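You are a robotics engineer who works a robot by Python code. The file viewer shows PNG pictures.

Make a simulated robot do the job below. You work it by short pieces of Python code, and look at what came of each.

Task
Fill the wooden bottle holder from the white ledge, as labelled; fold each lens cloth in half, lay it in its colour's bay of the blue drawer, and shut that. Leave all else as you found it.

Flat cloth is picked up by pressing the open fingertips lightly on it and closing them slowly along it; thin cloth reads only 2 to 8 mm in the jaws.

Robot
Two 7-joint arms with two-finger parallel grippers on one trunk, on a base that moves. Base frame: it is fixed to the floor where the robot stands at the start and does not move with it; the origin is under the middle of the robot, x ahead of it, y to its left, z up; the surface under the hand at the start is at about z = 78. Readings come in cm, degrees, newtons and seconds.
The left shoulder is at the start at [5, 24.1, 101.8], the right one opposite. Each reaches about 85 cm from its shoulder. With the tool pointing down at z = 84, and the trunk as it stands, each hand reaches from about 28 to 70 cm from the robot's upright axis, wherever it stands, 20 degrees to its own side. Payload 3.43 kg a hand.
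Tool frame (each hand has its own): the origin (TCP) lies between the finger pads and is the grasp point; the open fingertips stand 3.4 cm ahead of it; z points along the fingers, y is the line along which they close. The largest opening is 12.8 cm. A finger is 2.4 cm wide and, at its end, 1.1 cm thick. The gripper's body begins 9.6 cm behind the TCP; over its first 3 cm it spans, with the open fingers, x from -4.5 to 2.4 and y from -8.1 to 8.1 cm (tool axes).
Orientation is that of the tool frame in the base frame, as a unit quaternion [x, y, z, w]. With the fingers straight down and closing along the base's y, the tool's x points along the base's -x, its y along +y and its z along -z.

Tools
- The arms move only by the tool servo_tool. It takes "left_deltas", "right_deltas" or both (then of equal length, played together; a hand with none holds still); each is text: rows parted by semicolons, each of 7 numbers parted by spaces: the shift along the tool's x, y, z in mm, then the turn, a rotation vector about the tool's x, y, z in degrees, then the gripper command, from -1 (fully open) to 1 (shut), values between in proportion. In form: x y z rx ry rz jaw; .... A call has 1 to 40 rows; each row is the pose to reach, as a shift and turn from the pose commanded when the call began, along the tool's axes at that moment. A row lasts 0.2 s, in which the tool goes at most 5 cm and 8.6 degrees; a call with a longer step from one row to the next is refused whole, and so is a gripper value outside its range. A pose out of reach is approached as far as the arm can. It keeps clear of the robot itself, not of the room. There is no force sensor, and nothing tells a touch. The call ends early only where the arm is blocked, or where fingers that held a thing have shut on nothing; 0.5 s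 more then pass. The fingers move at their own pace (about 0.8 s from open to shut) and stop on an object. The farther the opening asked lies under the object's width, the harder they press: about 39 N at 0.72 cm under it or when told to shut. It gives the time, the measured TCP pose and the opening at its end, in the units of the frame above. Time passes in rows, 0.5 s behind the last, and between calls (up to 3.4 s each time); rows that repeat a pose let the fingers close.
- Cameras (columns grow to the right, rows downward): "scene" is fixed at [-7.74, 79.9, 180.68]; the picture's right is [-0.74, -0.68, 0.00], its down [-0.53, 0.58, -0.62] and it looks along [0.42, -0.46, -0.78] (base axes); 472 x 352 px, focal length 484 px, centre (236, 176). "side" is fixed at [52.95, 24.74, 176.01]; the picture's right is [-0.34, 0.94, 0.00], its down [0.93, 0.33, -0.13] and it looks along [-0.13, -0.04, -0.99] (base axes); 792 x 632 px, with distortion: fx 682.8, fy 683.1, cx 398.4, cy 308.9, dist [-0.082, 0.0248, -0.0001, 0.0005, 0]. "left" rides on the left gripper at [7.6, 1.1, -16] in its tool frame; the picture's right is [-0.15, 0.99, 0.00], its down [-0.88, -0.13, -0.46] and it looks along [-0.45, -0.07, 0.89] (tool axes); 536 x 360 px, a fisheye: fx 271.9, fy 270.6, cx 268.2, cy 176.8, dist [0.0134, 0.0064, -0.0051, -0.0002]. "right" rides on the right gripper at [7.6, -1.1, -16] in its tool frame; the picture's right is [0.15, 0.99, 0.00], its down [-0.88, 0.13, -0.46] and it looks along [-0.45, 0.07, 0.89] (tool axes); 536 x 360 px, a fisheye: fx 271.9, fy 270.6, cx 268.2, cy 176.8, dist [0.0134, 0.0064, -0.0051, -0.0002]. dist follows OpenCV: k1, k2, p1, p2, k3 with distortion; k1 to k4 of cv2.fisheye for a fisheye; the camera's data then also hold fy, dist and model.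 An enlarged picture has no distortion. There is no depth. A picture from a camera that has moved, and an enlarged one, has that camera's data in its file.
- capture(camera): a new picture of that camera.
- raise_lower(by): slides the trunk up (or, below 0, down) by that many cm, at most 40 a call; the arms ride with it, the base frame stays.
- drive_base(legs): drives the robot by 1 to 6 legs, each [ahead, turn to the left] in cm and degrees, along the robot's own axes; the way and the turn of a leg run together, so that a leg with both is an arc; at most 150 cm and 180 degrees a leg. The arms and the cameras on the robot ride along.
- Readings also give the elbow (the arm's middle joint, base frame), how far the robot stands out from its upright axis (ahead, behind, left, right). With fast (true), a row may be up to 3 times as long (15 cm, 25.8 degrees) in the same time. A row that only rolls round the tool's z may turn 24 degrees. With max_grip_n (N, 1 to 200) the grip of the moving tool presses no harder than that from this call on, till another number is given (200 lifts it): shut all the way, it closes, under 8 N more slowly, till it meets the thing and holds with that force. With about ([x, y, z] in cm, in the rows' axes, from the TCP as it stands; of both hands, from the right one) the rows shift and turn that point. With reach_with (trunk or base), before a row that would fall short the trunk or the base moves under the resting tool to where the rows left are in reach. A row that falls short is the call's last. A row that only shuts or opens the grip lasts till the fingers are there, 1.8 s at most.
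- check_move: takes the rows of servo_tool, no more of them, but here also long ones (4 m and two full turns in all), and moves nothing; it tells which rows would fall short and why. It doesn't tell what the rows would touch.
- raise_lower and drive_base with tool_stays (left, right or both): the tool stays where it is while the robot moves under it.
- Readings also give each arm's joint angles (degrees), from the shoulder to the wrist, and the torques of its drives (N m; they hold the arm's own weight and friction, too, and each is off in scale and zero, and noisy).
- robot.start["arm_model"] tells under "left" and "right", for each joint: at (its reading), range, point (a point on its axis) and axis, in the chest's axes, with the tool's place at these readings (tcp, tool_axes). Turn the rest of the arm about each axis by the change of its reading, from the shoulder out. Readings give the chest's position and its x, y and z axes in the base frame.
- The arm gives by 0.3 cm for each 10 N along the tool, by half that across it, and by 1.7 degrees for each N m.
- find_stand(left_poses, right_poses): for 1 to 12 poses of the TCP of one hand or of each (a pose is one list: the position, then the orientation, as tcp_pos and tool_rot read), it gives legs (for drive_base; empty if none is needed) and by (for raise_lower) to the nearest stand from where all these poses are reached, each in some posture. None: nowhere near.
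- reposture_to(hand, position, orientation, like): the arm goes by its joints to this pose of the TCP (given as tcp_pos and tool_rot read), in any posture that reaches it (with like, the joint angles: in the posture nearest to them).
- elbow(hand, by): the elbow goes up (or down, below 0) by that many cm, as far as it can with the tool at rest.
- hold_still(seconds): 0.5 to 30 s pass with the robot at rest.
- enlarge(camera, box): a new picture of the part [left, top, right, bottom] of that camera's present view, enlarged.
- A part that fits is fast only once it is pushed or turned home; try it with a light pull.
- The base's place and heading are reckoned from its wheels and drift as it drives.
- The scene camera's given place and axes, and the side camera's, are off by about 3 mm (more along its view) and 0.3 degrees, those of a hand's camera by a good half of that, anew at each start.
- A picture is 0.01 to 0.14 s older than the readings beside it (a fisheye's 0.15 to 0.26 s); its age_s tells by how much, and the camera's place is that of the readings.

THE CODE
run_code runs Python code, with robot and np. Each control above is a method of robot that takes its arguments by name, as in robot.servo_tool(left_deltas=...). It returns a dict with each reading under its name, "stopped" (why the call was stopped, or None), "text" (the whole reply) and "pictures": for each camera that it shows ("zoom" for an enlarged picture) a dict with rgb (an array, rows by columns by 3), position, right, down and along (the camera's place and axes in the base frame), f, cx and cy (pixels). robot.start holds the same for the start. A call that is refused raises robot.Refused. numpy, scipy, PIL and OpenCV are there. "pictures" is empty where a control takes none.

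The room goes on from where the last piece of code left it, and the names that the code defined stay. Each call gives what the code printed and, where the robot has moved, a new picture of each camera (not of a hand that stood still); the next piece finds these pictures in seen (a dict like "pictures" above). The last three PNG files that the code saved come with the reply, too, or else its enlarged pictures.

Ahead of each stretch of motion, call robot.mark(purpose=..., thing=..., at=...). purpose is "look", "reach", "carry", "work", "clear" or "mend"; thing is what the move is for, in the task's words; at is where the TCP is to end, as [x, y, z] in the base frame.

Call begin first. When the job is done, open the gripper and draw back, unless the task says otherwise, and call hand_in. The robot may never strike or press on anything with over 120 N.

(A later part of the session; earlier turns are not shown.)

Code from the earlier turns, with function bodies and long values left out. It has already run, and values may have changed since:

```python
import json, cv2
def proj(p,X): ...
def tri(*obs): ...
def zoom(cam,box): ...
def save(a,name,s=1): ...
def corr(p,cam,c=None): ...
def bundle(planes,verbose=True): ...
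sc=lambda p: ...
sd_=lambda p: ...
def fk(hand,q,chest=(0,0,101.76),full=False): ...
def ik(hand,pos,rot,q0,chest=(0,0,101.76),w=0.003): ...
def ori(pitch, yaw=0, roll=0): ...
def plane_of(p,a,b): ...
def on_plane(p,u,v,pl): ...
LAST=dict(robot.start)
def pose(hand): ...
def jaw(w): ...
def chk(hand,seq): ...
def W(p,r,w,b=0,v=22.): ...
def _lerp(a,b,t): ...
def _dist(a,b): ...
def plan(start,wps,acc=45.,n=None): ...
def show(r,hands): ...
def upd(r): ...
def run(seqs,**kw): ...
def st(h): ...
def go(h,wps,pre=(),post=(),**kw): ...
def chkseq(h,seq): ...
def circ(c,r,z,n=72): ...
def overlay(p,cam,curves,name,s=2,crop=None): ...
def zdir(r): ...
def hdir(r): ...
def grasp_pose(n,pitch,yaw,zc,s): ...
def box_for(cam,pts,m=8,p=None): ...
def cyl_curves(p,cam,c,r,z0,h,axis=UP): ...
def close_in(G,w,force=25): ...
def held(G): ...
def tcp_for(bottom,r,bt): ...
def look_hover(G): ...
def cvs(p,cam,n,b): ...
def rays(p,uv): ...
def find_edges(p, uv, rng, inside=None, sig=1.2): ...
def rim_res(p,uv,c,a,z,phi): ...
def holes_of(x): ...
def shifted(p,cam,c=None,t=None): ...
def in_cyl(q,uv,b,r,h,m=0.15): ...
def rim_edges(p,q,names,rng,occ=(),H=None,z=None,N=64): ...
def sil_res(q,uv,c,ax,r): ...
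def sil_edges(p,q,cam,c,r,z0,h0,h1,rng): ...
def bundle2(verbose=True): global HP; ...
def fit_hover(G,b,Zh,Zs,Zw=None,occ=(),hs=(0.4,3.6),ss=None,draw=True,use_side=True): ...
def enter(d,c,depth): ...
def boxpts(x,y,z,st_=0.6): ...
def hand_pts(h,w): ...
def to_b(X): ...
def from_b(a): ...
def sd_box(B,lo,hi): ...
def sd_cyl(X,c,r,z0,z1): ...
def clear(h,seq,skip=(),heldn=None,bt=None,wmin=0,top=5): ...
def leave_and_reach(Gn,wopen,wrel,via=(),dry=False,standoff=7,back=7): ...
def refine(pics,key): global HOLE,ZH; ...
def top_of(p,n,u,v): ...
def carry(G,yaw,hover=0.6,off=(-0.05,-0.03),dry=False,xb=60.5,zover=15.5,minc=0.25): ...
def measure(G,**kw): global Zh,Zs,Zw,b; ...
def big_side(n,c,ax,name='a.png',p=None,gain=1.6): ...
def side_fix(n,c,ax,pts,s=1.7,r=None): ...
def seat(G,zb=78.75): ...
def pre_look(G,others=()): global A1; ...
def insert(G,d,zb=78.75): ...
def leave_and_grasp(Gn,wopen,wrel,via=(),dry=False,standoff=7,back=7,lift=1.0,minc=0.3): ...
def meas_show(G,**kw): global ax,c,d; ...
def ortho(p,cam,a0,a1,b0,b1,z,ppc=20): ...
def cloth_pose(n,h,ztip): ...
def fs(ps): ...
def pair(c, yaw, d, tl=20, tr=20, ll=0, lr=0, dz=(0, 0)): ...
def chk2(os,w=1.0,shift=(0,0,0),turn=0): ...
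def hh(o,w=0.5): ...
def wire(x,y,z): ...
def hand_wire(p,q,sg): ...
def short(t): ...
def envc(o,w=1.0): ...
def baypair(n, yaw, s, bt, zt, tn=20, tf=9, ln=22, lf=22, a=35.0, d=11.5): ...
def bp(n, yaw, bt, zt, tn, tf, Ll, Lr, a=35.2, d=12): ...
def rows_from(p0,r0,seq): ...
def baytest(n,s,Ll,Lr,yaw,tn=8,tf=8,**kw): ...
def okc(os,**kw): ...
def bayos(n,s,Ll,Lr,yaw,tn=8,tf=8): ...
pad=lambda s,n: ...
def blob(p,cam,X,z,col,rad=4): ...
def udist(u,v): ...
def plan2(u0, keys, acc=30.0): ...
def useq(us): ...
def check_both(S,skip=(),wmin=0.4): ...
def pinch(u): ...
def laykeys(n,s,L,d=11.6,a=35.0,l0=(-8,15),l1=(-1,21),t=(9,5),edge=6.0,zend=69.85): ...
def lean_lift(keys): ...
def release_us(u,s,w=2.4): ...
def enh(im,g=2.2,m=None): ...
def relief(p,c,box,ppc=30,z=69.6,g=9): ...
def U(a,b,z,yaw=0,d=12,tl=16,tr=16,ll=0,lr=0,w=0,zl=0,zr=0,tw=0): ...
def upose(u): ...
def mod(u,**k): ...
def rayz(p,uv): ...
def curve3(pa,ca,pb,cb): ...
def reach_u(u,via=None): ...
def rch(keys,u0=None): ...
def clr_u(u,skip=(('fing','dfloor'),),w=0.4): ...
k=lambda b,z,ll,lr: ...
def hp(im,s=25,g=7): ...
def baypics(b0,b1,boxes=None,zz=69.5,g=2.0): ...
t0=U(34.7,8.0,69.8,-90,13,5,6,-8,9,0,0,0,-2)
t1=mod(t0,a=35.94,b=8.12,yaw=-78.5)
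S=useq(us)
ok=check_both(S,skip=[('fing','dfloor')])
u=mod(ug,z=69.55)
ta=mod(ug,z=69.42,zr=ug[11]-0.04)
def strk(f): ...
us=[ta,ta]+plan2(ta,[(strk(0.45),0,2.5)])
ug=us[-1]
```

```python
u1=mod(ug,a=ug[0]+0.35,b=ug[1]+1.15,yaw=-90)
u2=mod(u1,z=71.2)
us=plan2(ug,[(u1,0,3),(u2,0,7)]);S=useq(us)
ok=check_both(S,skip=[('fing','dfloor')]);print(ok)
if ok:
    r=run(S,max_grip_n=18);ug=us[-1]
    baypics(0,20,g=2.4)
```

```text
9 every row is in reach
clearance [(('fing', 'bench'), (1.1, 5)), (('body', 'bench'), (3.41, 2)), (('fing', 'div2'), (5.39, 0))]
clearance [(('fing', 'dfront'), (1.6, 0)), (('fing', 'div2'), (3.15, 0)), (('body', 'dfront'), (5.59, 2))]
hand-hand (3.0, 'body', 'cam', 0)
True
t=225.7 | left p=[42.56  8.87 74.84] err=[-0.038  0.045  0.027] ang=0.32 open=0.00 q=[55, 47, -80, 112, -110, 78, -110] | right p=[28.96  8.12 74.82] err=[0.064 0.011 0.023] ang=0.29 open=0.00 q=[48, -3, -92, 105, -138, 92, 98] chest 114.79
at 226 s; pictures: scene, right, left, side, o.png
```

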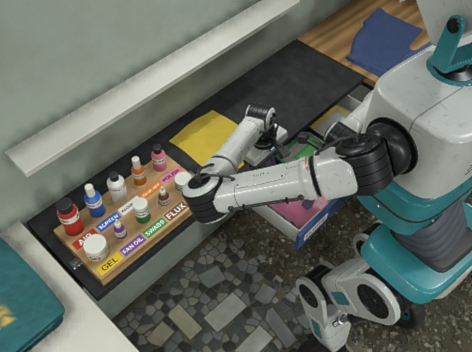

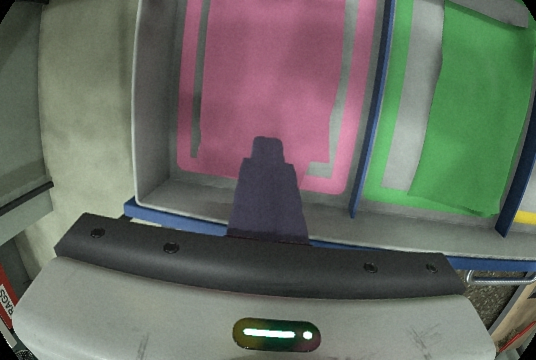

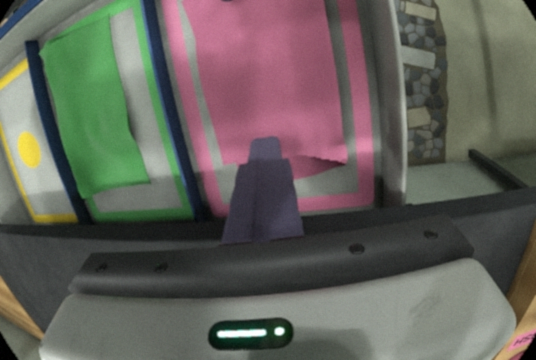

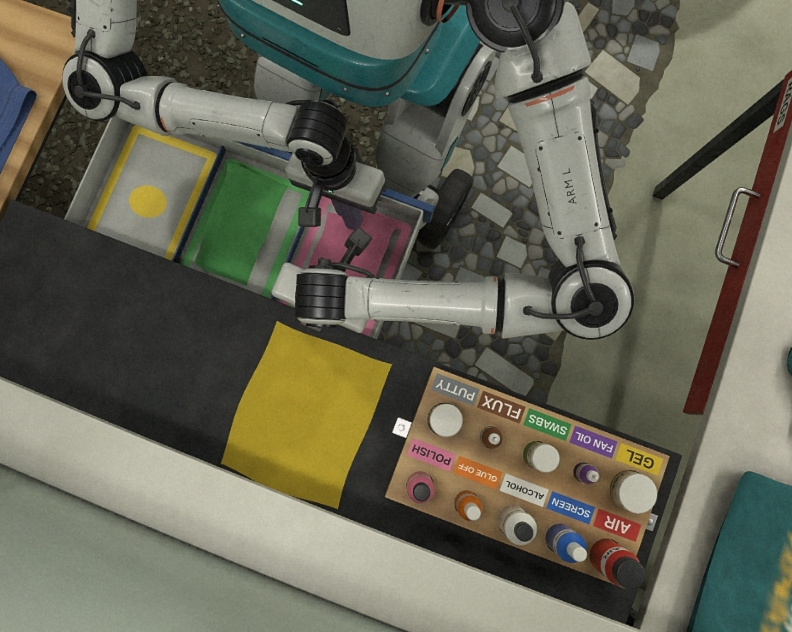

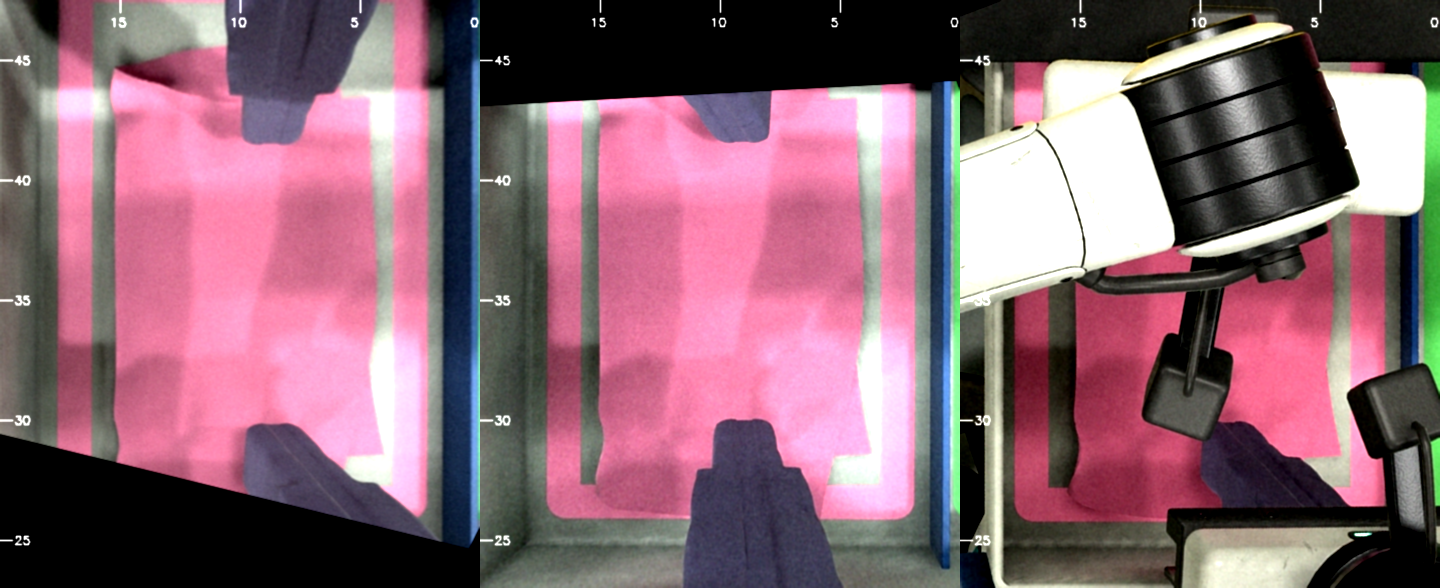

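```python
def patch(c,a0,a1,b0,b1,zz=69.35,ppc=70,g=3.0):
    p=robot.capture(camera=c)['pictures'][c]
    X=np.array([from_b([a,b,zz]) for a in(a0,a1) for b in(b0,b1)]);uv=proj(corr(p,c),X);H,Wd=p['rgb'].shape[:2]
    lo=np.maximum(uv.min(0)-2,0);hi=np.minimum(uv.max(0)+2,[Wd,H]);z=zoom(c,[lo[0],lo[1],hi[0],hi[1]])
    im=enh(ortho(z,c,a0,a1,b0,b1,zz,ppc),g).copy()
    for a in range(int(np.ceil(a0)),int(a1)+1):
        for b in range(int(np.ceil(b0)),int(b1)+1):
            x,y=int((b1-b)*ppc),int((a1-a)*ppc);cv2.circle(im,(x,y),1,(0,0,255),-1)
            if b==int(np.ceil(b0)): cv2.putText(im,str(a),(x-26,y+4),0,.45,(0,0,0),1)
            if a==int(np.ceil(a0)): cv2.putText(im,str(b),(x-5,y-8),0,.45,(0,0,0),1)
    return im
save(np.hstack([patch('left',37.5,47.5,1.5,9.5),patch('right',24.5,34.5,1.5,9.5)]),'o.png')
```

```text
at 226 s; pictures: o.png
```

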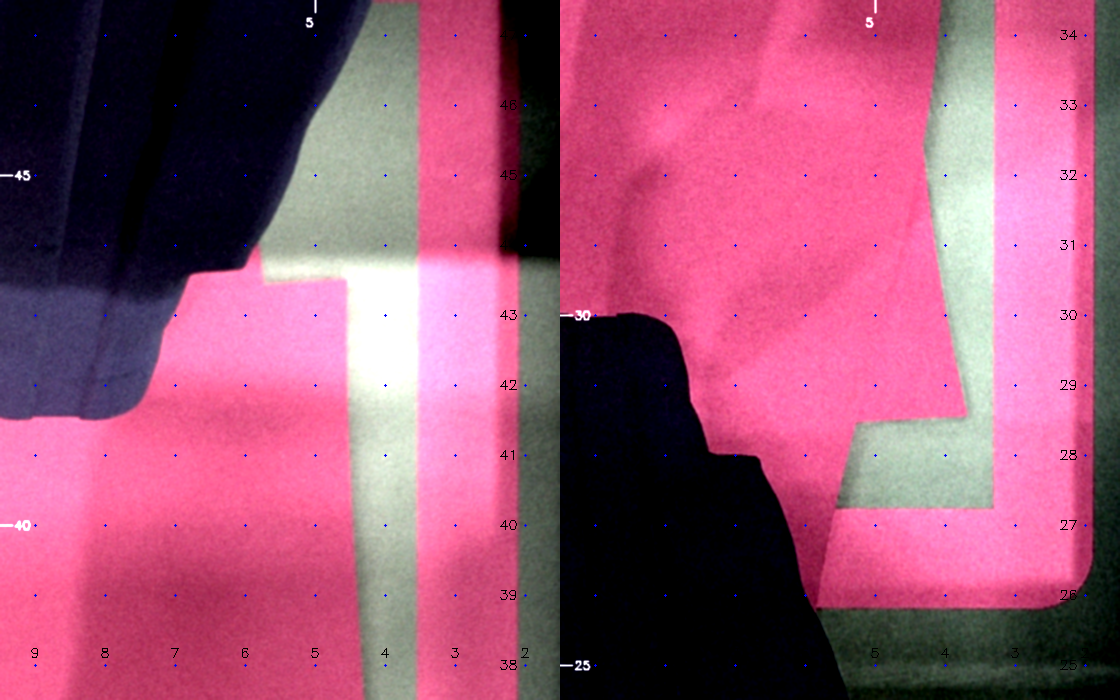

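```python
def U2(n,f,z,tl,tr,ll,lr,w=0,dl=0,dr=0):
    n=np.array(n,float);f=np.array(f,float);c=(n+f)/2;e=np.degrees(np.arctan2(*(f-n)[::-1]))
    u=U(c[0],c[1],z,-90+e,np.linalg.norm(f-n),tl,tr,ll,lr,w,0,0,-e);lean_lift([(u,0,0)]);u[10]+=dl;u[11]+=dr;return u
s0=U2((28.5,4.92),(41.8,4.22),69.3,2,1,-12,17,dr=-0.03)
s1=U2((27.25,5.2),(43.2,4.65),69.3,2,1,-12,17,dr=-0.03)
print(clr_u(s0),clr_u(s1),rch([mod(s0,z=71),s0,s1])[:200])
us=plan2(ug,[(mod(s0,z=70.9),0.8,8),(s0,0,3)]);S=useq(us)
ok=check_both(S,skip=[('fing','dfloor')]);print(ok)
if ok:
    r=run(S,max_grip_n=18);ug=us[-1]
    save(np.hstack([patch('left',37.5,47.5,1.5,9.5,g=2),patch('right',24.5,34.5,1.5,9.5,g=2),patch('right',35,45,1.5,9.5,g=2)]),'o.png')
```

```text
([(('r', 'fing', 'div2'), 0.71), (('l', 'fing', 'div2'), 1.04), (('r', 'fing', 'dfront'), 1.84)], 1.9) ([(('l', 'fing', 'bench'), 0.54), (('r', 'fing', 'dfront'), 0.59), (('r', 'fing', 'div2'), 0.76)], 4.0) every row is in reach
8 every row is in reach
clearance [(('fing', 'div2'), (1.04, 5)), (('fing', 'bench'), (1.27, 0)), (('body', 'bench'), (2.98, 7))]
clearance [(('fing', 'div2'), (0.71, 7)), (('fing', 'dfront'), (1.84, 6)), (('body', 'dfront'), (4.55, 7))]
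hand-hand (1.9, 'body', 'cam', 5)
True
t=227.6 | left p=[42.03  4.01 73.11] err=[ 0.025 -0.116  0.185] ang=0.23 open=0.00 q=[52, 41, -81, 111, -117, 74, -103] | right p=[28.6   3.39 73.01] err=[0.09  0.007 0.093] ang=0.14 open=0.00 q=[45, 12, -90, 112, -135, 80, 88] chest 114.81
at 228 s; pictures: scene, right, left, side, o.png
```

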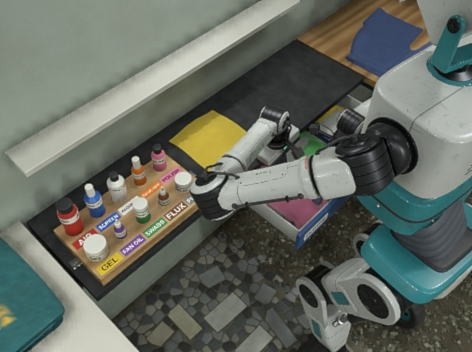

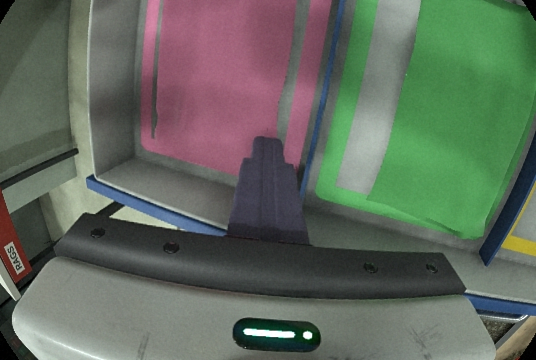

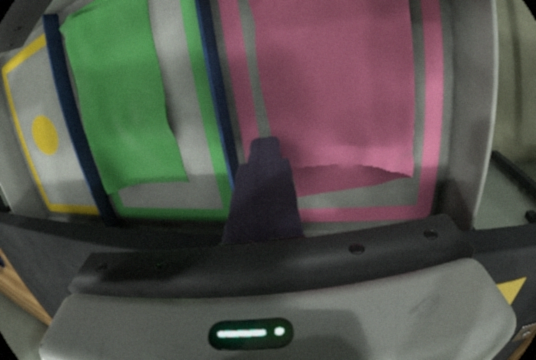

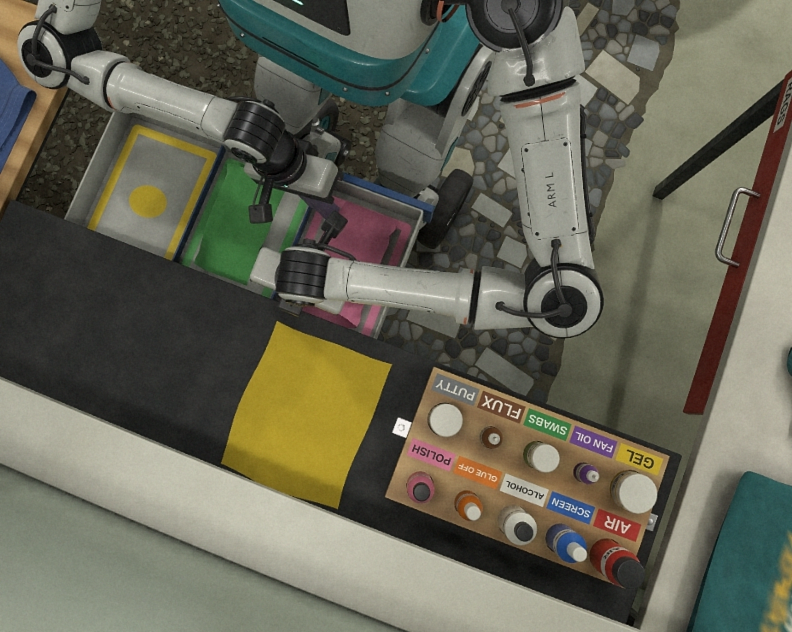

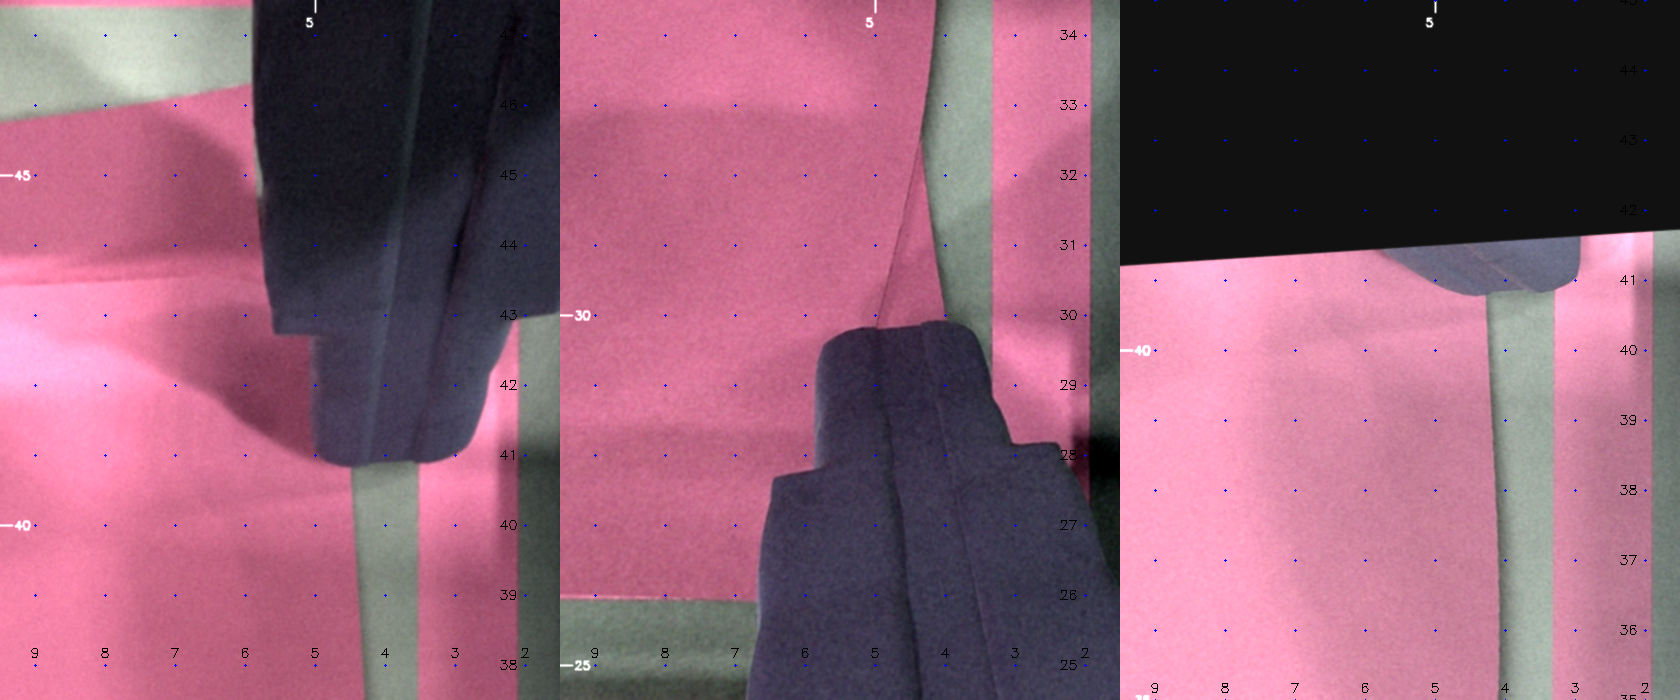

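```python
s1=U2((27.25,5.45),(43.2,4.9),69.32,2,1,-12,17,dl=0.03,dr=-0.05)
sm=ug+(s1-ug)*0.55
us=plan2(ug,[(sm,0,2)]);r=run(useq(us),max_grip_n=18);ug=us[-1]
baypics(0,20,g=2.4)
save(np.hstack([patch('left',37.5,47.5,1.5,9.5,g=2),patch('right',24.5,34.5,1.5,9.5,g=2)]),'o2.png')
```

```text
t=229.1 | left p=[42.72  4.4  73.1 ] err=[-0.062 -0.079  0.147] ang=0.25 open=0.00 q=[53, 42, -81, 110, -116, 73, -105] | right p=[27.89  3.74 73.  ] err=[0.061 0.047 0.083] ang=0.14 open=0.00 q=[45, 12, -90, 113, -136, 81, 89] chest 114.79
at 229 s; pictures: scene, right, left, side, o.png, o2.png
```

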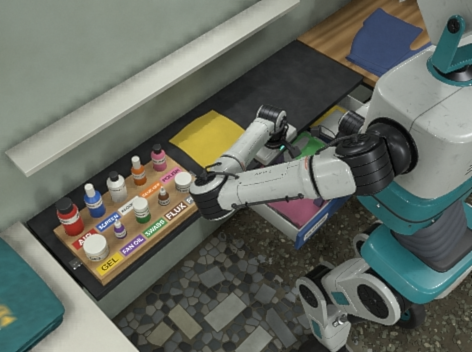

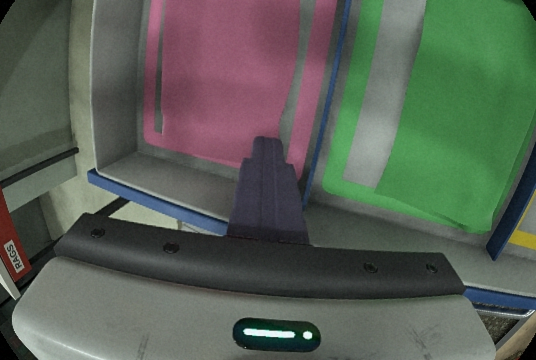

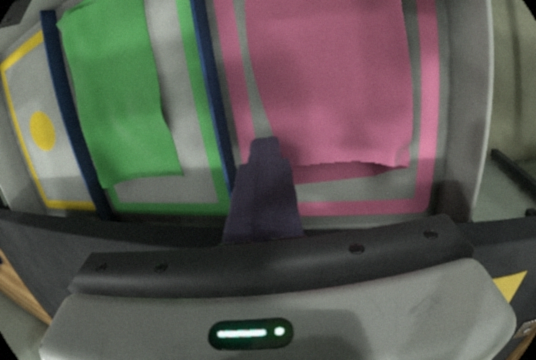

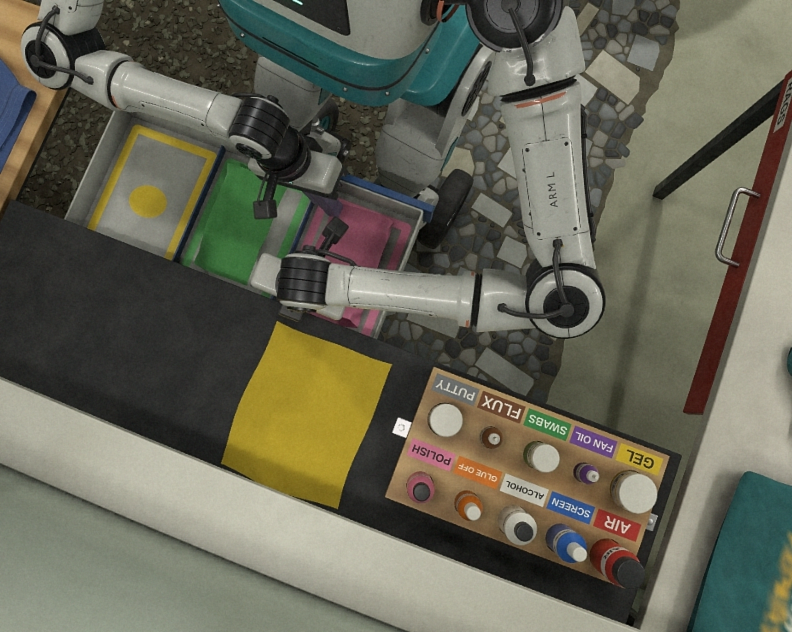

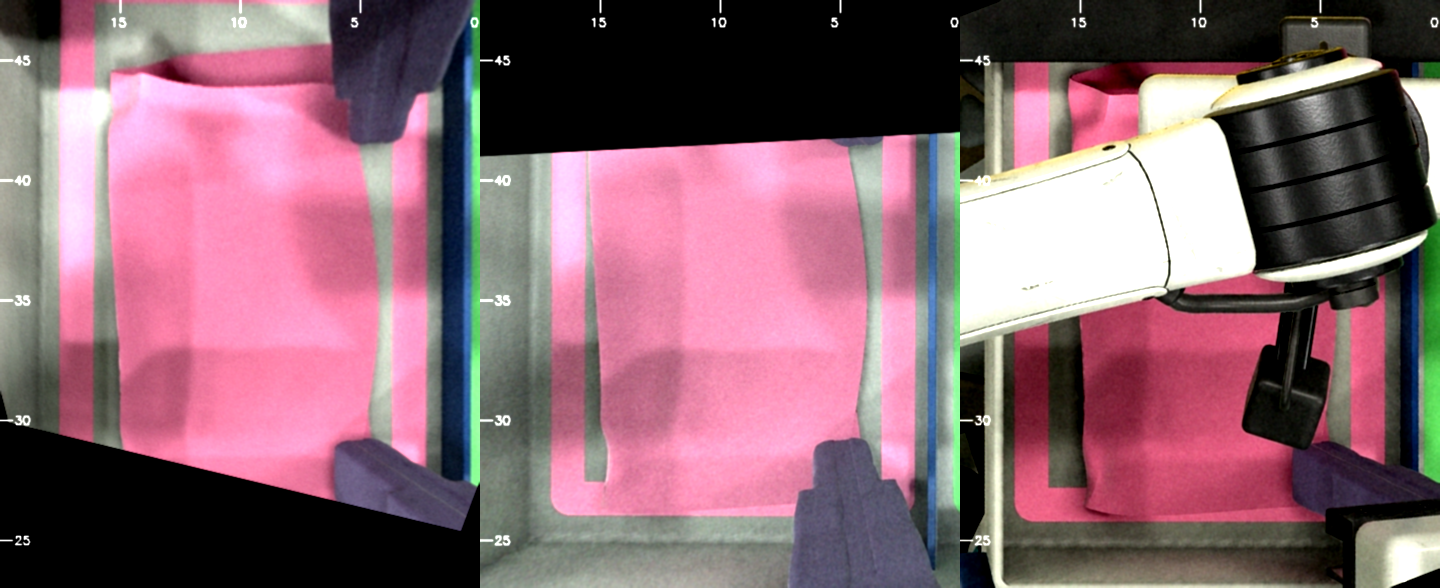

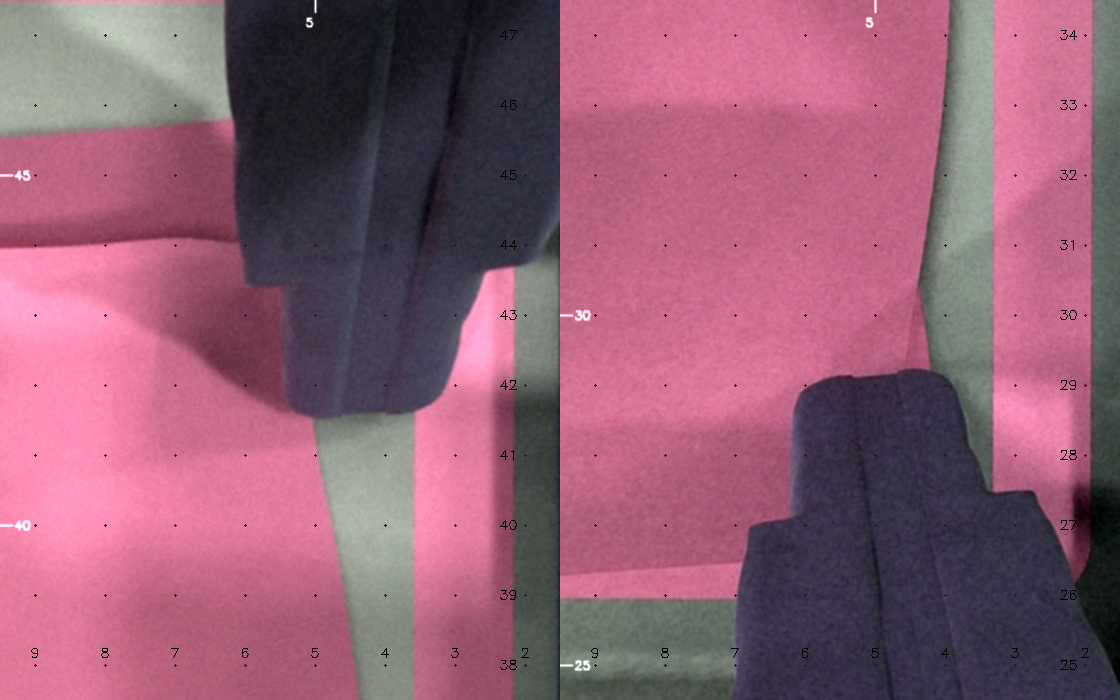

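```python
s1=U2((27.15,5.35),(43.3,4.9),69.32,1.5,0.5,-12,17,dl=0.03,dr=-0.05)
upa=U2((27.8,5.7),(42.7,5.3),72.0,2,1.5,-12,16);upb=U(35.6,7,79.5,-88,13.4,6,7,-7,14,1.5)
us=plan2(ug,[(s1,0,2)]);us+=[s1]+plan2(s1,[(mod(s1,z=70.3),0.4,5),(upa,1,10),(upb,0,16)]);S=useq(us)
ok=check_both(S,skip=[('fing','dfloor')]);print(ok)
if ok:
    r=run(S,max_grip_n=18);ug=us[-1]
    baypics(0,20,g=2.4)
```

```text
12 every row is in reach
clearance [(('fing', 'bench'), (0.52, 3)), (('fing', 'div2'), (1.43, 0)), (('body', 'bench'), (2.88, 0))]
clearance [(('fing', 'dfront'), (0.54, 3)), (('fing', 'div2'), (0.78, 0)), (('body', 'dfront'), (4.48, 0))]
hand-hand (3.2, 'body', 'cam', 0)
True
t=232.0 | left p=[42.72  6.83 82.93] err=[-0.055 -0.014 -0.02 ] ang=0.37 open=1.39 q=[63, 44, -75, 116, -102, 88, -101] | right p=[28.65  5.42 82.86] err=[ 0.024  0.029 -0.024] ang=0.31 open=1.49 q=[53, 3, -84, 120, -131, 97, 97] chest 114.79
at 232 s; pictures: scene, right, left, side, o.png
```

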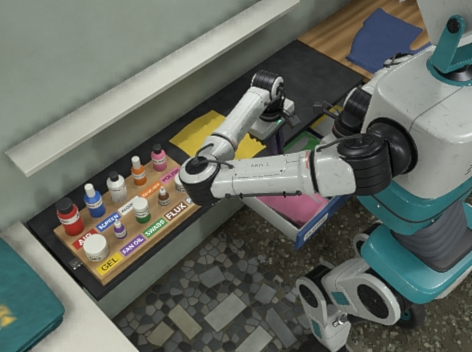

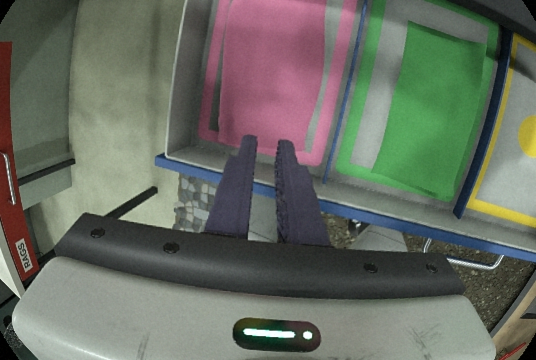

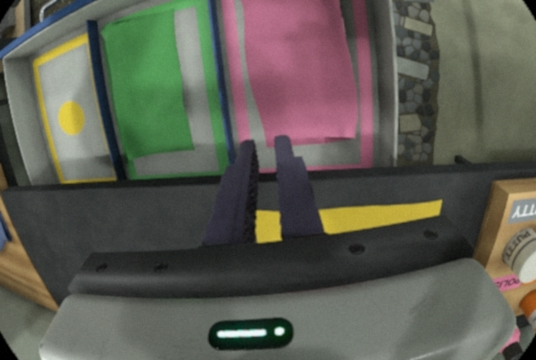

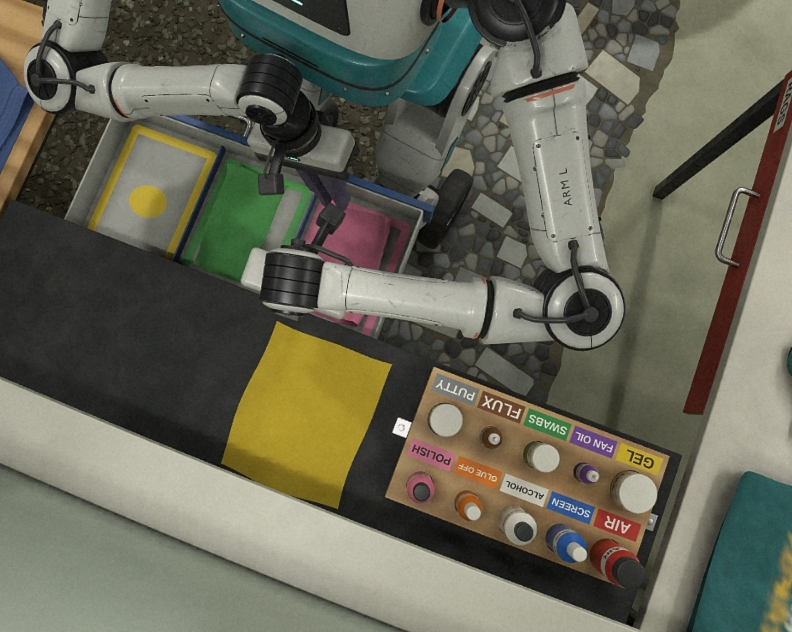

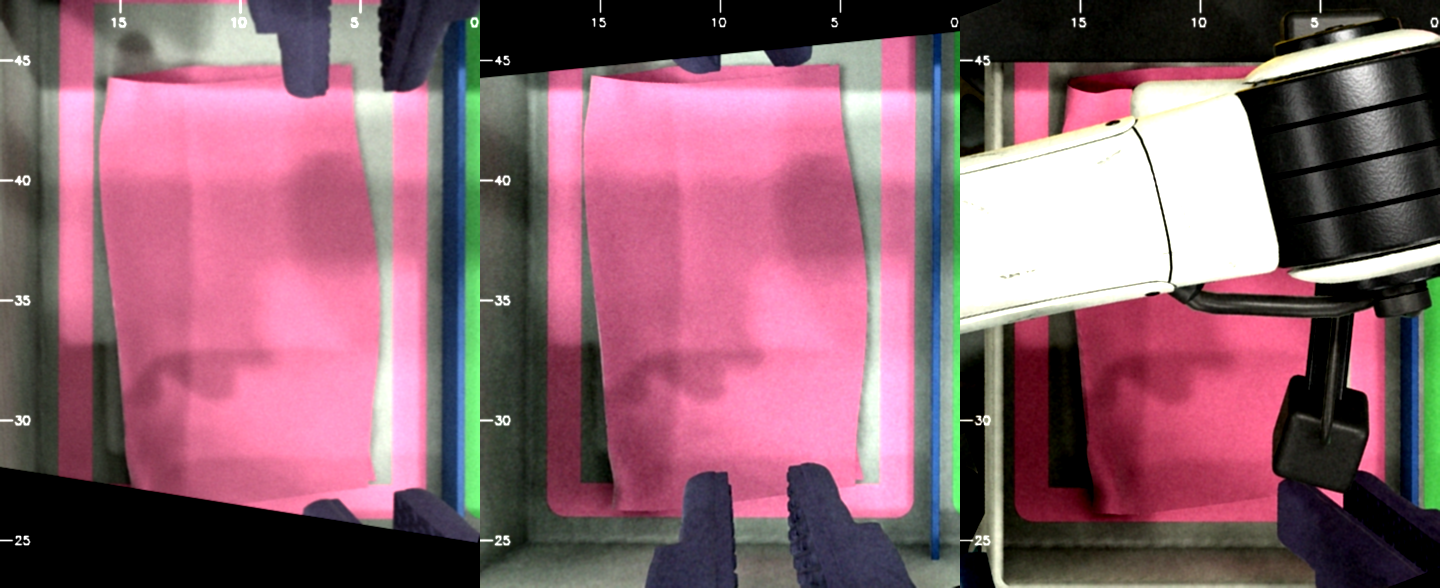

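```python
via=[U(42,9,84.5,-62,12.8,11,13,-5,10,3.6),U(55,13,83,-10,12.2,10,20,0,1,4)]
for tl,tr in[(14,15),(10,18),(8,20),(6,22),(12,20),(12,18)]:
    pin=U(59.05,14.0,77.98,0.5,12.2,tl,tr,0,0,4)
    v=[via[0],mod(via[1],tl=tl,tr=tr+1)]
    print(tl,tr,rch(v+[pin])[:260].replace('\n',' '),hh(upose(pin),4)[0])
```

```text
14 15 right hand would fall short: row 13, 14, 15 (row 13: the arm would meet the robot's body; short by 0.4 cm and 1.0 degrees; no clear posture reaches the last pose from here; it does with the base 20.0 cm ahead and 0.0 to the left; it does with the tool turned b 2.3
10 18 right hand would fall short: row 14, 15 (row 14: the arm would meet the robot's body; short by 0.6 cm and 1.0 degrees; the last pose is in reach with the trunk moved by -10.0 cm; with reach_with the robot looks for a place from which the rows are in reach) 2.1
8 20 right hand would fall short: row 15 (row 15: the arm would meet the robot's body; short by 0.5 cm and 1.0 degrees; the last pose is in reach with the trunk moved by -5.0 cm; with reach_with the robot looks for a place from which the rows are in reach) 2.2
6 22 every row is in reach 2.2
12 20 right hand would fall short: row 15 (row 15: the arm would meet the robot's body; short by 0.5 cm and 1.0 degrees; the last pose is in reach with the trunk moved by -5.0 cm; with reach_with the robot looks for a place from which the rows are in reach) 3.5
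12 18 right hand would fall short: row 14, 15 (row 14: the arm would meet the robot's body; short by 0.6 cm and 1.0 degrees; the last pose is in reach with the trunk moved by -10.0 cm; with reach_with the robot looks for a place from which the rows are in reach) 2.8
at 232 s; pictures: scene, side
```

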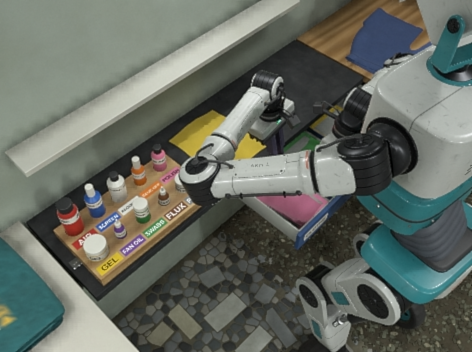

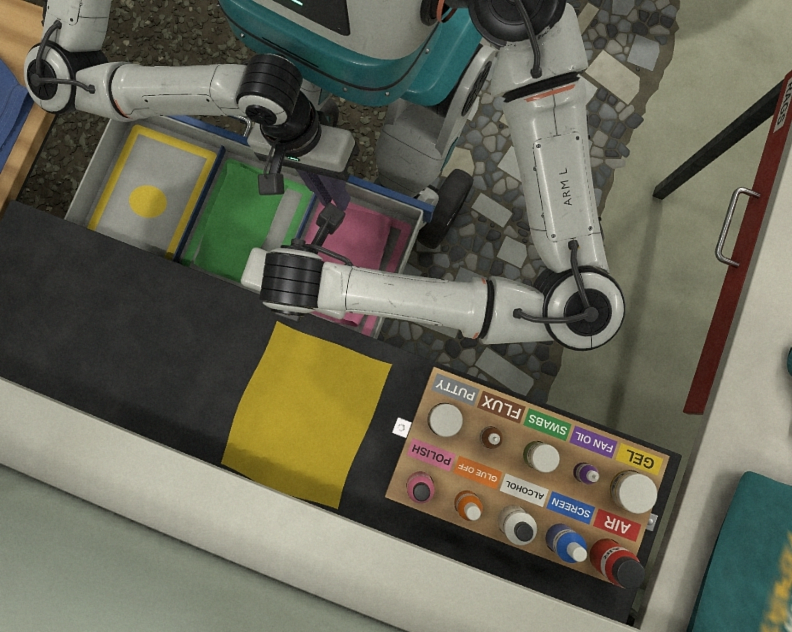

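```python
pin=U(59.05,14.0,77.98,0.5,12.2,6,22,0,0,4)
pre=[U(42,9,84.5,-62,12.8,8,15,-5,10,3.6),U(55,13,83,-10,12.2,6,23,0,1,4),pin,U(54,12,88,-5,12.3,6,22)]
for tl,tr in[(5,20),(6,17),(7,14),(7,10)]:
  for ll,lr in[(0,0),(-8,6),(0,12),(-15,0),(6,-10)]:
    ks=pre+[U(41,-4,88,-65,12.4,tl,tr,ll*.6,lr*.6),U(35.9,-12,85,-90,12.4,tl,tr,ll,lr),U(35.9,-15,80,-90,12.4,tl,tr,ll,lr),U(35.9,-21,76.5,-90,12.4,tl,tr,ll,lr),U(35.9,-28,70,-90,12.4,tl,tr,ll,lr)]
    c=clr_u(ks[-1])
    print(tl,tr,ll,lr,rch(ks)[:170].replace('\n',' '),c[0][0],c[1])
```

```text
5 20 0 0 left hand would fall short: row 21, 22, 23, 24, 25 (row 21: the arm would meet the robot's body; short by 2.2 cm and 0.0 degrees; no clear posture reaches the last pose f (('r', 'fing', 'dfront'), 1.1) 1.4
5 20 -8 6 left hand would fall short: row 22, 23, 24, 25 (row 22: the arm would meet the robot's body; short by 1.0 cm and 0.0 degrees; no clear posture reaches the last pose from  (('r', 'fing', 'dfront'), 1.03) 2.4
5 20 0 12 left hand would fall short: row 21, 22, 23, 24, 25 (row 21: the arm would meet the robot's body; short by 2.2 cm and 0.0 degrees; no clear posture reaches the last pose f (('r', 'fing', 'dfront'), 0.92) 1.8
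5 20 -15 0 left hand would fall short: row 25, 26 (row 25: the arm would meet the robot's body; short by 1.2 cm and 0.0 degrees; the last pose is in reach with the trunk moved by -1 (('r', 'fing', 'dfront'), 1.1) 2.7
5 20 6 -10 left hand would fall short: row 20, 21, 22, 23, 24, 25 (row 20: the arm would meet the robot's body; short by 1.3 cm and 0.0 degrees; no clear posture reaches the last po (('r', 'fing', 'dfront'), 0.96) 2.9
6 17 0 0 left hand would fall short: row 21, 22, 23, 24, 25 (row 21: the arm would meet the robot's body; short by 2.4 cm and 0.0 degrees; no clear posture reaches the last pose f (('l', 'fing', 'bench'), 1.12) 0.6
6 17 -8 6 left hand would fall short: row 22, 23, 24, 25 (row 22: the arm would meet the robot's body; short by 1.2 cm and 0.0 degrees; no clear posture reaches the last pose from  (('l', 'fing', 'bench'), 1.08) 2.0
6 17 0 12 left hand would fall short: row 21, 22, 23, 24, 25 (row 21: the arm would meet the robot's body; short by 2.4 cm and 0.0 degrees; no clear posture reaches the last pose f (('l', 'fing', 'bench'), 1.12) 1.3
6 17 -15 0 left hand would fall short: row 25, 26 (row 25: the arm would meet the robot's body; short by 1.2 cm and 0.0 degrees; the last pose is in reach with the trunk moved by -1 (('l', 'fing', 'bench'), 1.03) 2.4
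6 17 6 -10 left hand would fall short: row 21, 22, 23, 24, 25, 26 (row 21: the arm would meet the robot's body; short by 2.3 cm and 0.0 degrees; no clear posture reaches the last po (('l', 'fing', 'bench'), 1.11) 2.6
7 14 0 0 left hand would fall short: row 21, 22, 23, 24, 25 (row 21: the arm would meet the robot's body; short by 2.5 cm and 0.0 degrees; no clear posture reaches the last pose f (('l', 'fing', 'bench'), 0.98) 0.2
7 14 -8 6 left hand would fall short: row 22, 23, 24, 25 (row 22: the arm would meet the robot's body; short by 1.4 cm and 0.0 degrees; no clear posture reaches the last pose from  (('l', 'fing', 'bench'), 0.94) 1.9
7 14 0 12 left hand would fall short: row 22, 23, 24, 25, 26 (row 22: the arm would meet the robot's body; short by 3.1 cm and 0.0 degrees; no clear posture reaches the last pose f (('l', 'fing', 'bench'), 0.98) 1.2
7 14 -15 0 left hand would fall short: row 25, 26 (row 25: the arm would meet the robot's body; short by 1.4 cm and 0.0 degrees; the last pose is in reach with the trunk moved by -1 (('l', 'fing', 'bench'), 0.88) 2.2
7 14 6 -10 left hand would fall short: row 21, 22, 23, 24, 25, 26 (row 21: the arm would meet the robot's body; short by 2.3 cm and 0.0 degrees; no clear posture reaches the last po (('l', 'fing', 'bench'), 0.96) 2.5
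7 10 0 0 left hand would fall short: row 22, 23, 24, 25, 26 (row 22: the arm would meet the robot's body; short by 3.1 cm and 0.0 degrees; no clear posture reaches the last pose f (('l', 'fing', 'bench'), 0.98) 0.2
7 10 -8 6 left hand would fall short: row 23, 24, 25, 26 (row 23: the arm would meet the robot's body; short by 1.6 cm and 0.0 degrees; no clear posture reaches the last pose from  (('l', 'fing', 'bench'), 0.94) 1.7
7 10 0 12 left hand would fall short: row 22, 23, 24, 25, 26 (row 22: the arm would meet the robot's body; short by 3.1 cm and 0.0 degrees; no clear posture reaches the last pose f (('l', 'fing', 'bench'), 0.98) 1.0
7 10 -15 0 left hand would fall short: row 25, 26 (row 25: the arm would meet the robot's body; short by 1.4 cm and 0.0 degrees; the last pose is in reach with the trunk moved by -1 (('l', 'fing', 'bench'), 0.88) 2.0
7 10 6 -10 left hand would fall short: row 21, 22, 23, 24, 25, 26 (row 21: the arm would meet the robot's body; short by 2.3 cm and 0.0 degrees; no clear posture reaches the last po (('l', 'fing', 'bench'), 0.96) 2.3
at 232 s; pictures: scene, side
```

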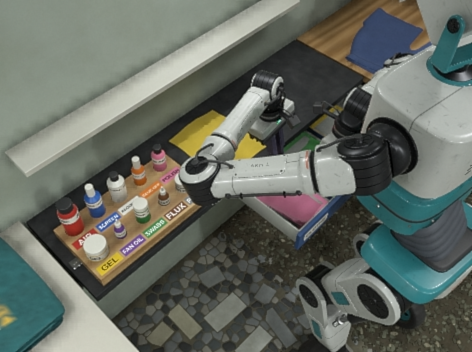

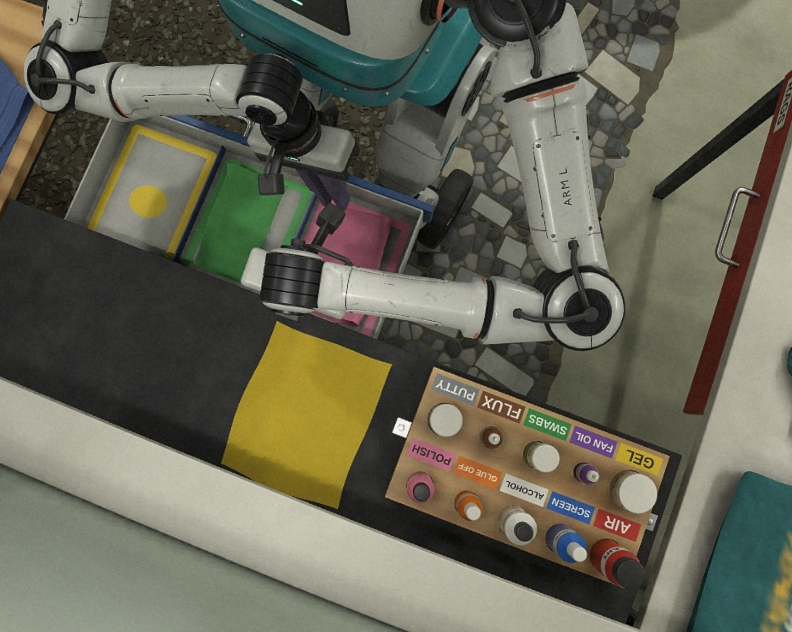

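```python
for tl,tr in[(5,20),(5,17)]:
  for ll,lr in[(-18,-3),(-21,-3),(-21,8),(-24,0)]:
    ks=pre+[U(41,-4,88,-65,12.4,tl,tr,ll*.2,lr*.3),U(35.9,-12,85,-90,12.4,tl,tr,ll*.4,-1),U(35.9,-15,80,-90,12.4,tl,tr,ll*.55,-2),U(35.9,-21,76.5,-90,12.4,tl,tr,ll*.8,-3),U(35.9,-27.3,70,-90,12.4,tl,tr,ll,lr),U(35.9,-28.8,70.7,-90,12.4,tl,tr,ll,lr,2.2),U(35.9,-28,78,-90,12.4,tl,tr,ll,lr,2.2)]
    c=clr_u(ks[-2])
    print(tl,tr,ll,lr,rch(ks)[:170].replace('\n',' '),c[0][:2],c[1])
```

```text
5 20 -18 -3 right hand would fall short: row 17, 18, 19, 20, 21, 22, 23, 24, 25, 26 (row 17: joint 4 at its end (1 is at the shoulder); short by 0.8 cm and 2.0 degrees; the last pose [(('r', 'fing', 'dR'), 1.08), (('l', 'fing', 'bench'), 1.21)] 2.7
5 20 -21 -3 right hand would fall short: row 17, 18, 19, 20, 21, 22, 23, 24, 25, 26 (row 17: joint 4 at its end (1 is at the shoulder); short by 0.8 cm and 2.0 degrees; the last pose [(('r', 'fing', 'dR'), 1.08), (('l', 'fing', 'bench'), 1.18)] 3.7
5 20 -21 8 right hand would fall short: row 18, 19, 20, 21, 22, 23, 24, 25, 26, 27 (row 18: joint 4 at its end (1 is at the shoulder); short by 2.6 cm and 8.0 degrees; the last pose [(('r', 'fing', 'dR'), 0.28), (('l', 'fing', 'bench'), 1.18)] 7.5
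5 20 -24 0 right hand would fall short: row 17, 18, 19, 20, 21, 22, 23, 24, 25, 26 (row 17: joint 4 at its end (1 is at the shoulder); short by 0.9 cm and 2.0 degrees; the last pose [(('r', 'fing', 'dR'), 0.9), (('l', 'fing', 'bench'), 1.15)] 5.8
5 17 -18 -3 right hand would fall short: row 18, 19, 20, 21, 22, 23, 24, 25, 26 (row 18: joint 4 at its end (1 is at the shoulder); short by 3.2 cm and 4.0 degrees; the last pose is  [(('r', 'fing', 'dR'), 1.09), (('l', 'fing', 'bench'), 1.21)] 2.3
5 17 -21 -3 right hand would fall short: row 18, 19, 20, 21, 22, 23, 24, 25, 26 (row 18: joint 4 at its end (1 is at the shoulder); short by 3.2 cm and 4.0 degrees; the last pose is  [(('r', 'fing', 'dR'), 1.09), (('l', 'fing', 'bench'), 1.18)] 3.4
5 17 -21 8 right hand would fall short: row 18, 19, 20, 21, 22, 23, 24, 25, 26, 27 (row 18: joint 4 at its end (1 is at the shoulder); short by 0.7 cm and 2.0 degrees; the last pose [(('r', 'fing', 'dR'), 0.28), (('l', 'fing', 'bench'), 1.18)] 6.8
5 17 -24 0 right hand would fall short: row 18, 19, 20, 21, 22, 23, 24, 25, 26 (row 18: joint 4 at its end (1 is at the shoulder); short by 3.3 cm and 4.0 degrees; the last pose is  [(('r', 'fing', 'dR'), 0.9), (('l', 'fing', 'bench'), 1.15)] 5.5
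at 232 s; pictures: scene, side
```

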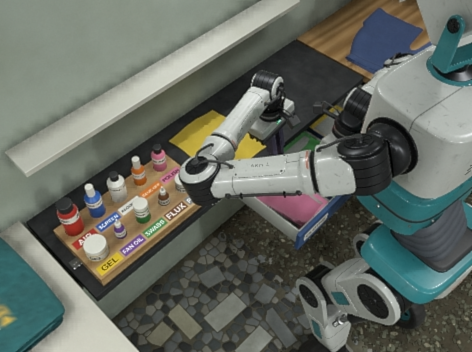

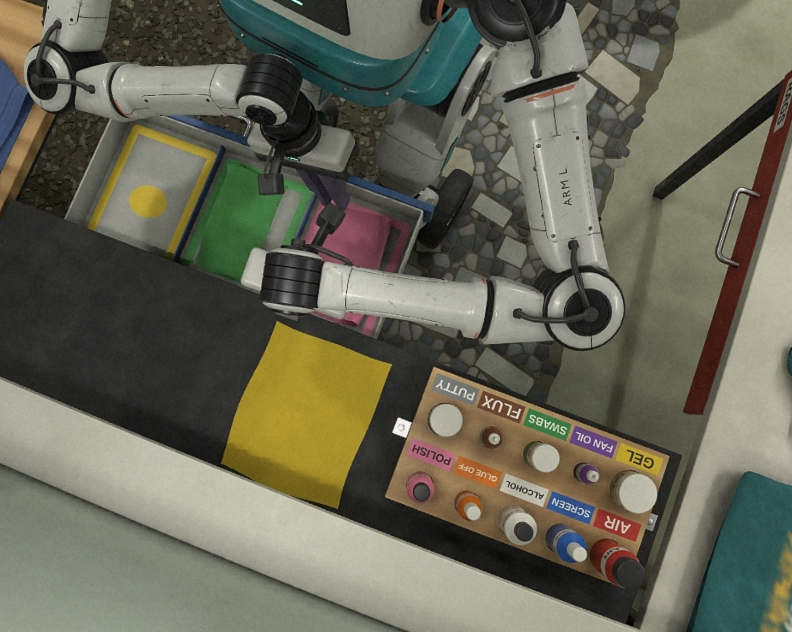

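```python
def pl(p,r): return [float(x) for x in p]+[float(x) for x in r.as_quat()]
def fs(us_):
    os=[upose(u) for u in us_];t=robot.find_stand(left_poses=[pl(*o['left']) for o in os],right_poses=[pl(*o['right']) for o in os]);return t['text'][:300]
for tl,tr,ll,lr in[(5,20,-10,0),(5,20,-20,0),(5,16,-10,3),(5,12,-15,3),(5,12,-20,3),(5,8,-20,3)]:
    ks=[U(35.9,-12,84,-90,12.4,tl,tr,ll,lr),U(35.9,-15,80,-90,12.4,tl,tr,ll,lr),U(35.9,-21,76.5,-90,12.4,tl,tr,ll,lr),U(35.9,-28.5,70,-90,12.4,tl,tr,ll,lr)]
    print(tl,tr,ll,lr,fs(ks))
print(fs([U(59.05,14.0,77.98,0.5,12.2,14,14,0,0,4)]))
print(LAST['text'][-1500:] if isinstance(LAST,dict) else LAST)
```

```text
5 20 -10 0 legs: [[0.0, -90.0], [7.5, 0.0], [0.0, 75.0]]
by: 0.0
5 20 -20 0 legs: [[0.0, -90.0], [15.0, 0.0], [0.0, 90.0]]
by: 0.0
5 16 -10 3 legs: [[0.0, -90.0], [7.5, 0.0], [0.0, 75.0]]
by: 0.0
5 12 -15 3 legs: [[0.0, -90.0], [15.0, 0.0], [0.0, 90.0]]
by: 0.0
5 12 -20 3 legs: [[0.0, -90.0], [15.0, 0.0], [0.0, 90.0]]
by: 0.0
5 8 -20 3 legs: [[0.0, -90.0], [7.5, 0.0], [0.0, 90.0]]
by: -10.0
legs: [[0.0, -90.0], [-30.0, 0.0], [0.0, 90.0]]
by: -10.0
clock: 232.0
left_tcp_pos: [42.72, 6.83, 82.93]
left_tool_rot: [-0.003, 0.997, -0.064, -0.051]
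left_opening: 1.39
left_joint angles: [62.9, 44.3, -74.7, 115.8, -101.7, 88.3, -101.1]
left_joint torques: [10.0, 1.55, 5.16, 2.32, 0.24, -0.44, -0.04]
left_elbow: [37.2, 38.8, 104.5]
right_tcp_pos: [28.65, 5.42, 82.86]
right_tool_rot: [0.991, 0.001, 0.057, -0.122]
right_opening: 1.49
right_joint angles: [52.9, 2.7, -84.2, 119.8, -130.6, 97.2, 97.1]
right_joint torques: [8.67, -3.48, 6.19, 2.46, -0.01, -0.24, -0.12]
right_elbow: [28.9, -28.7, 96.2]
left joints allow a turn about the tool's z of: [70.0, -280.0]
right joints allow a turn about the tool's z of: [100.0, -120.0]
trunk travel left (down, up): [-31.9, 8.3]
robot x, y, heading: [3.6, -0.09, -10.2]
stands out: [44.0, 28.0, 51.0, 30.0]
chest position: [3.61, -0.27, 114.79]
chest axes: [[0.9845, -0.1755, 0.0], [0.1755, 0.9845, 0.0], [0.0, 0.0, 1.0]]
at 232 s; pictures: scene, side
```

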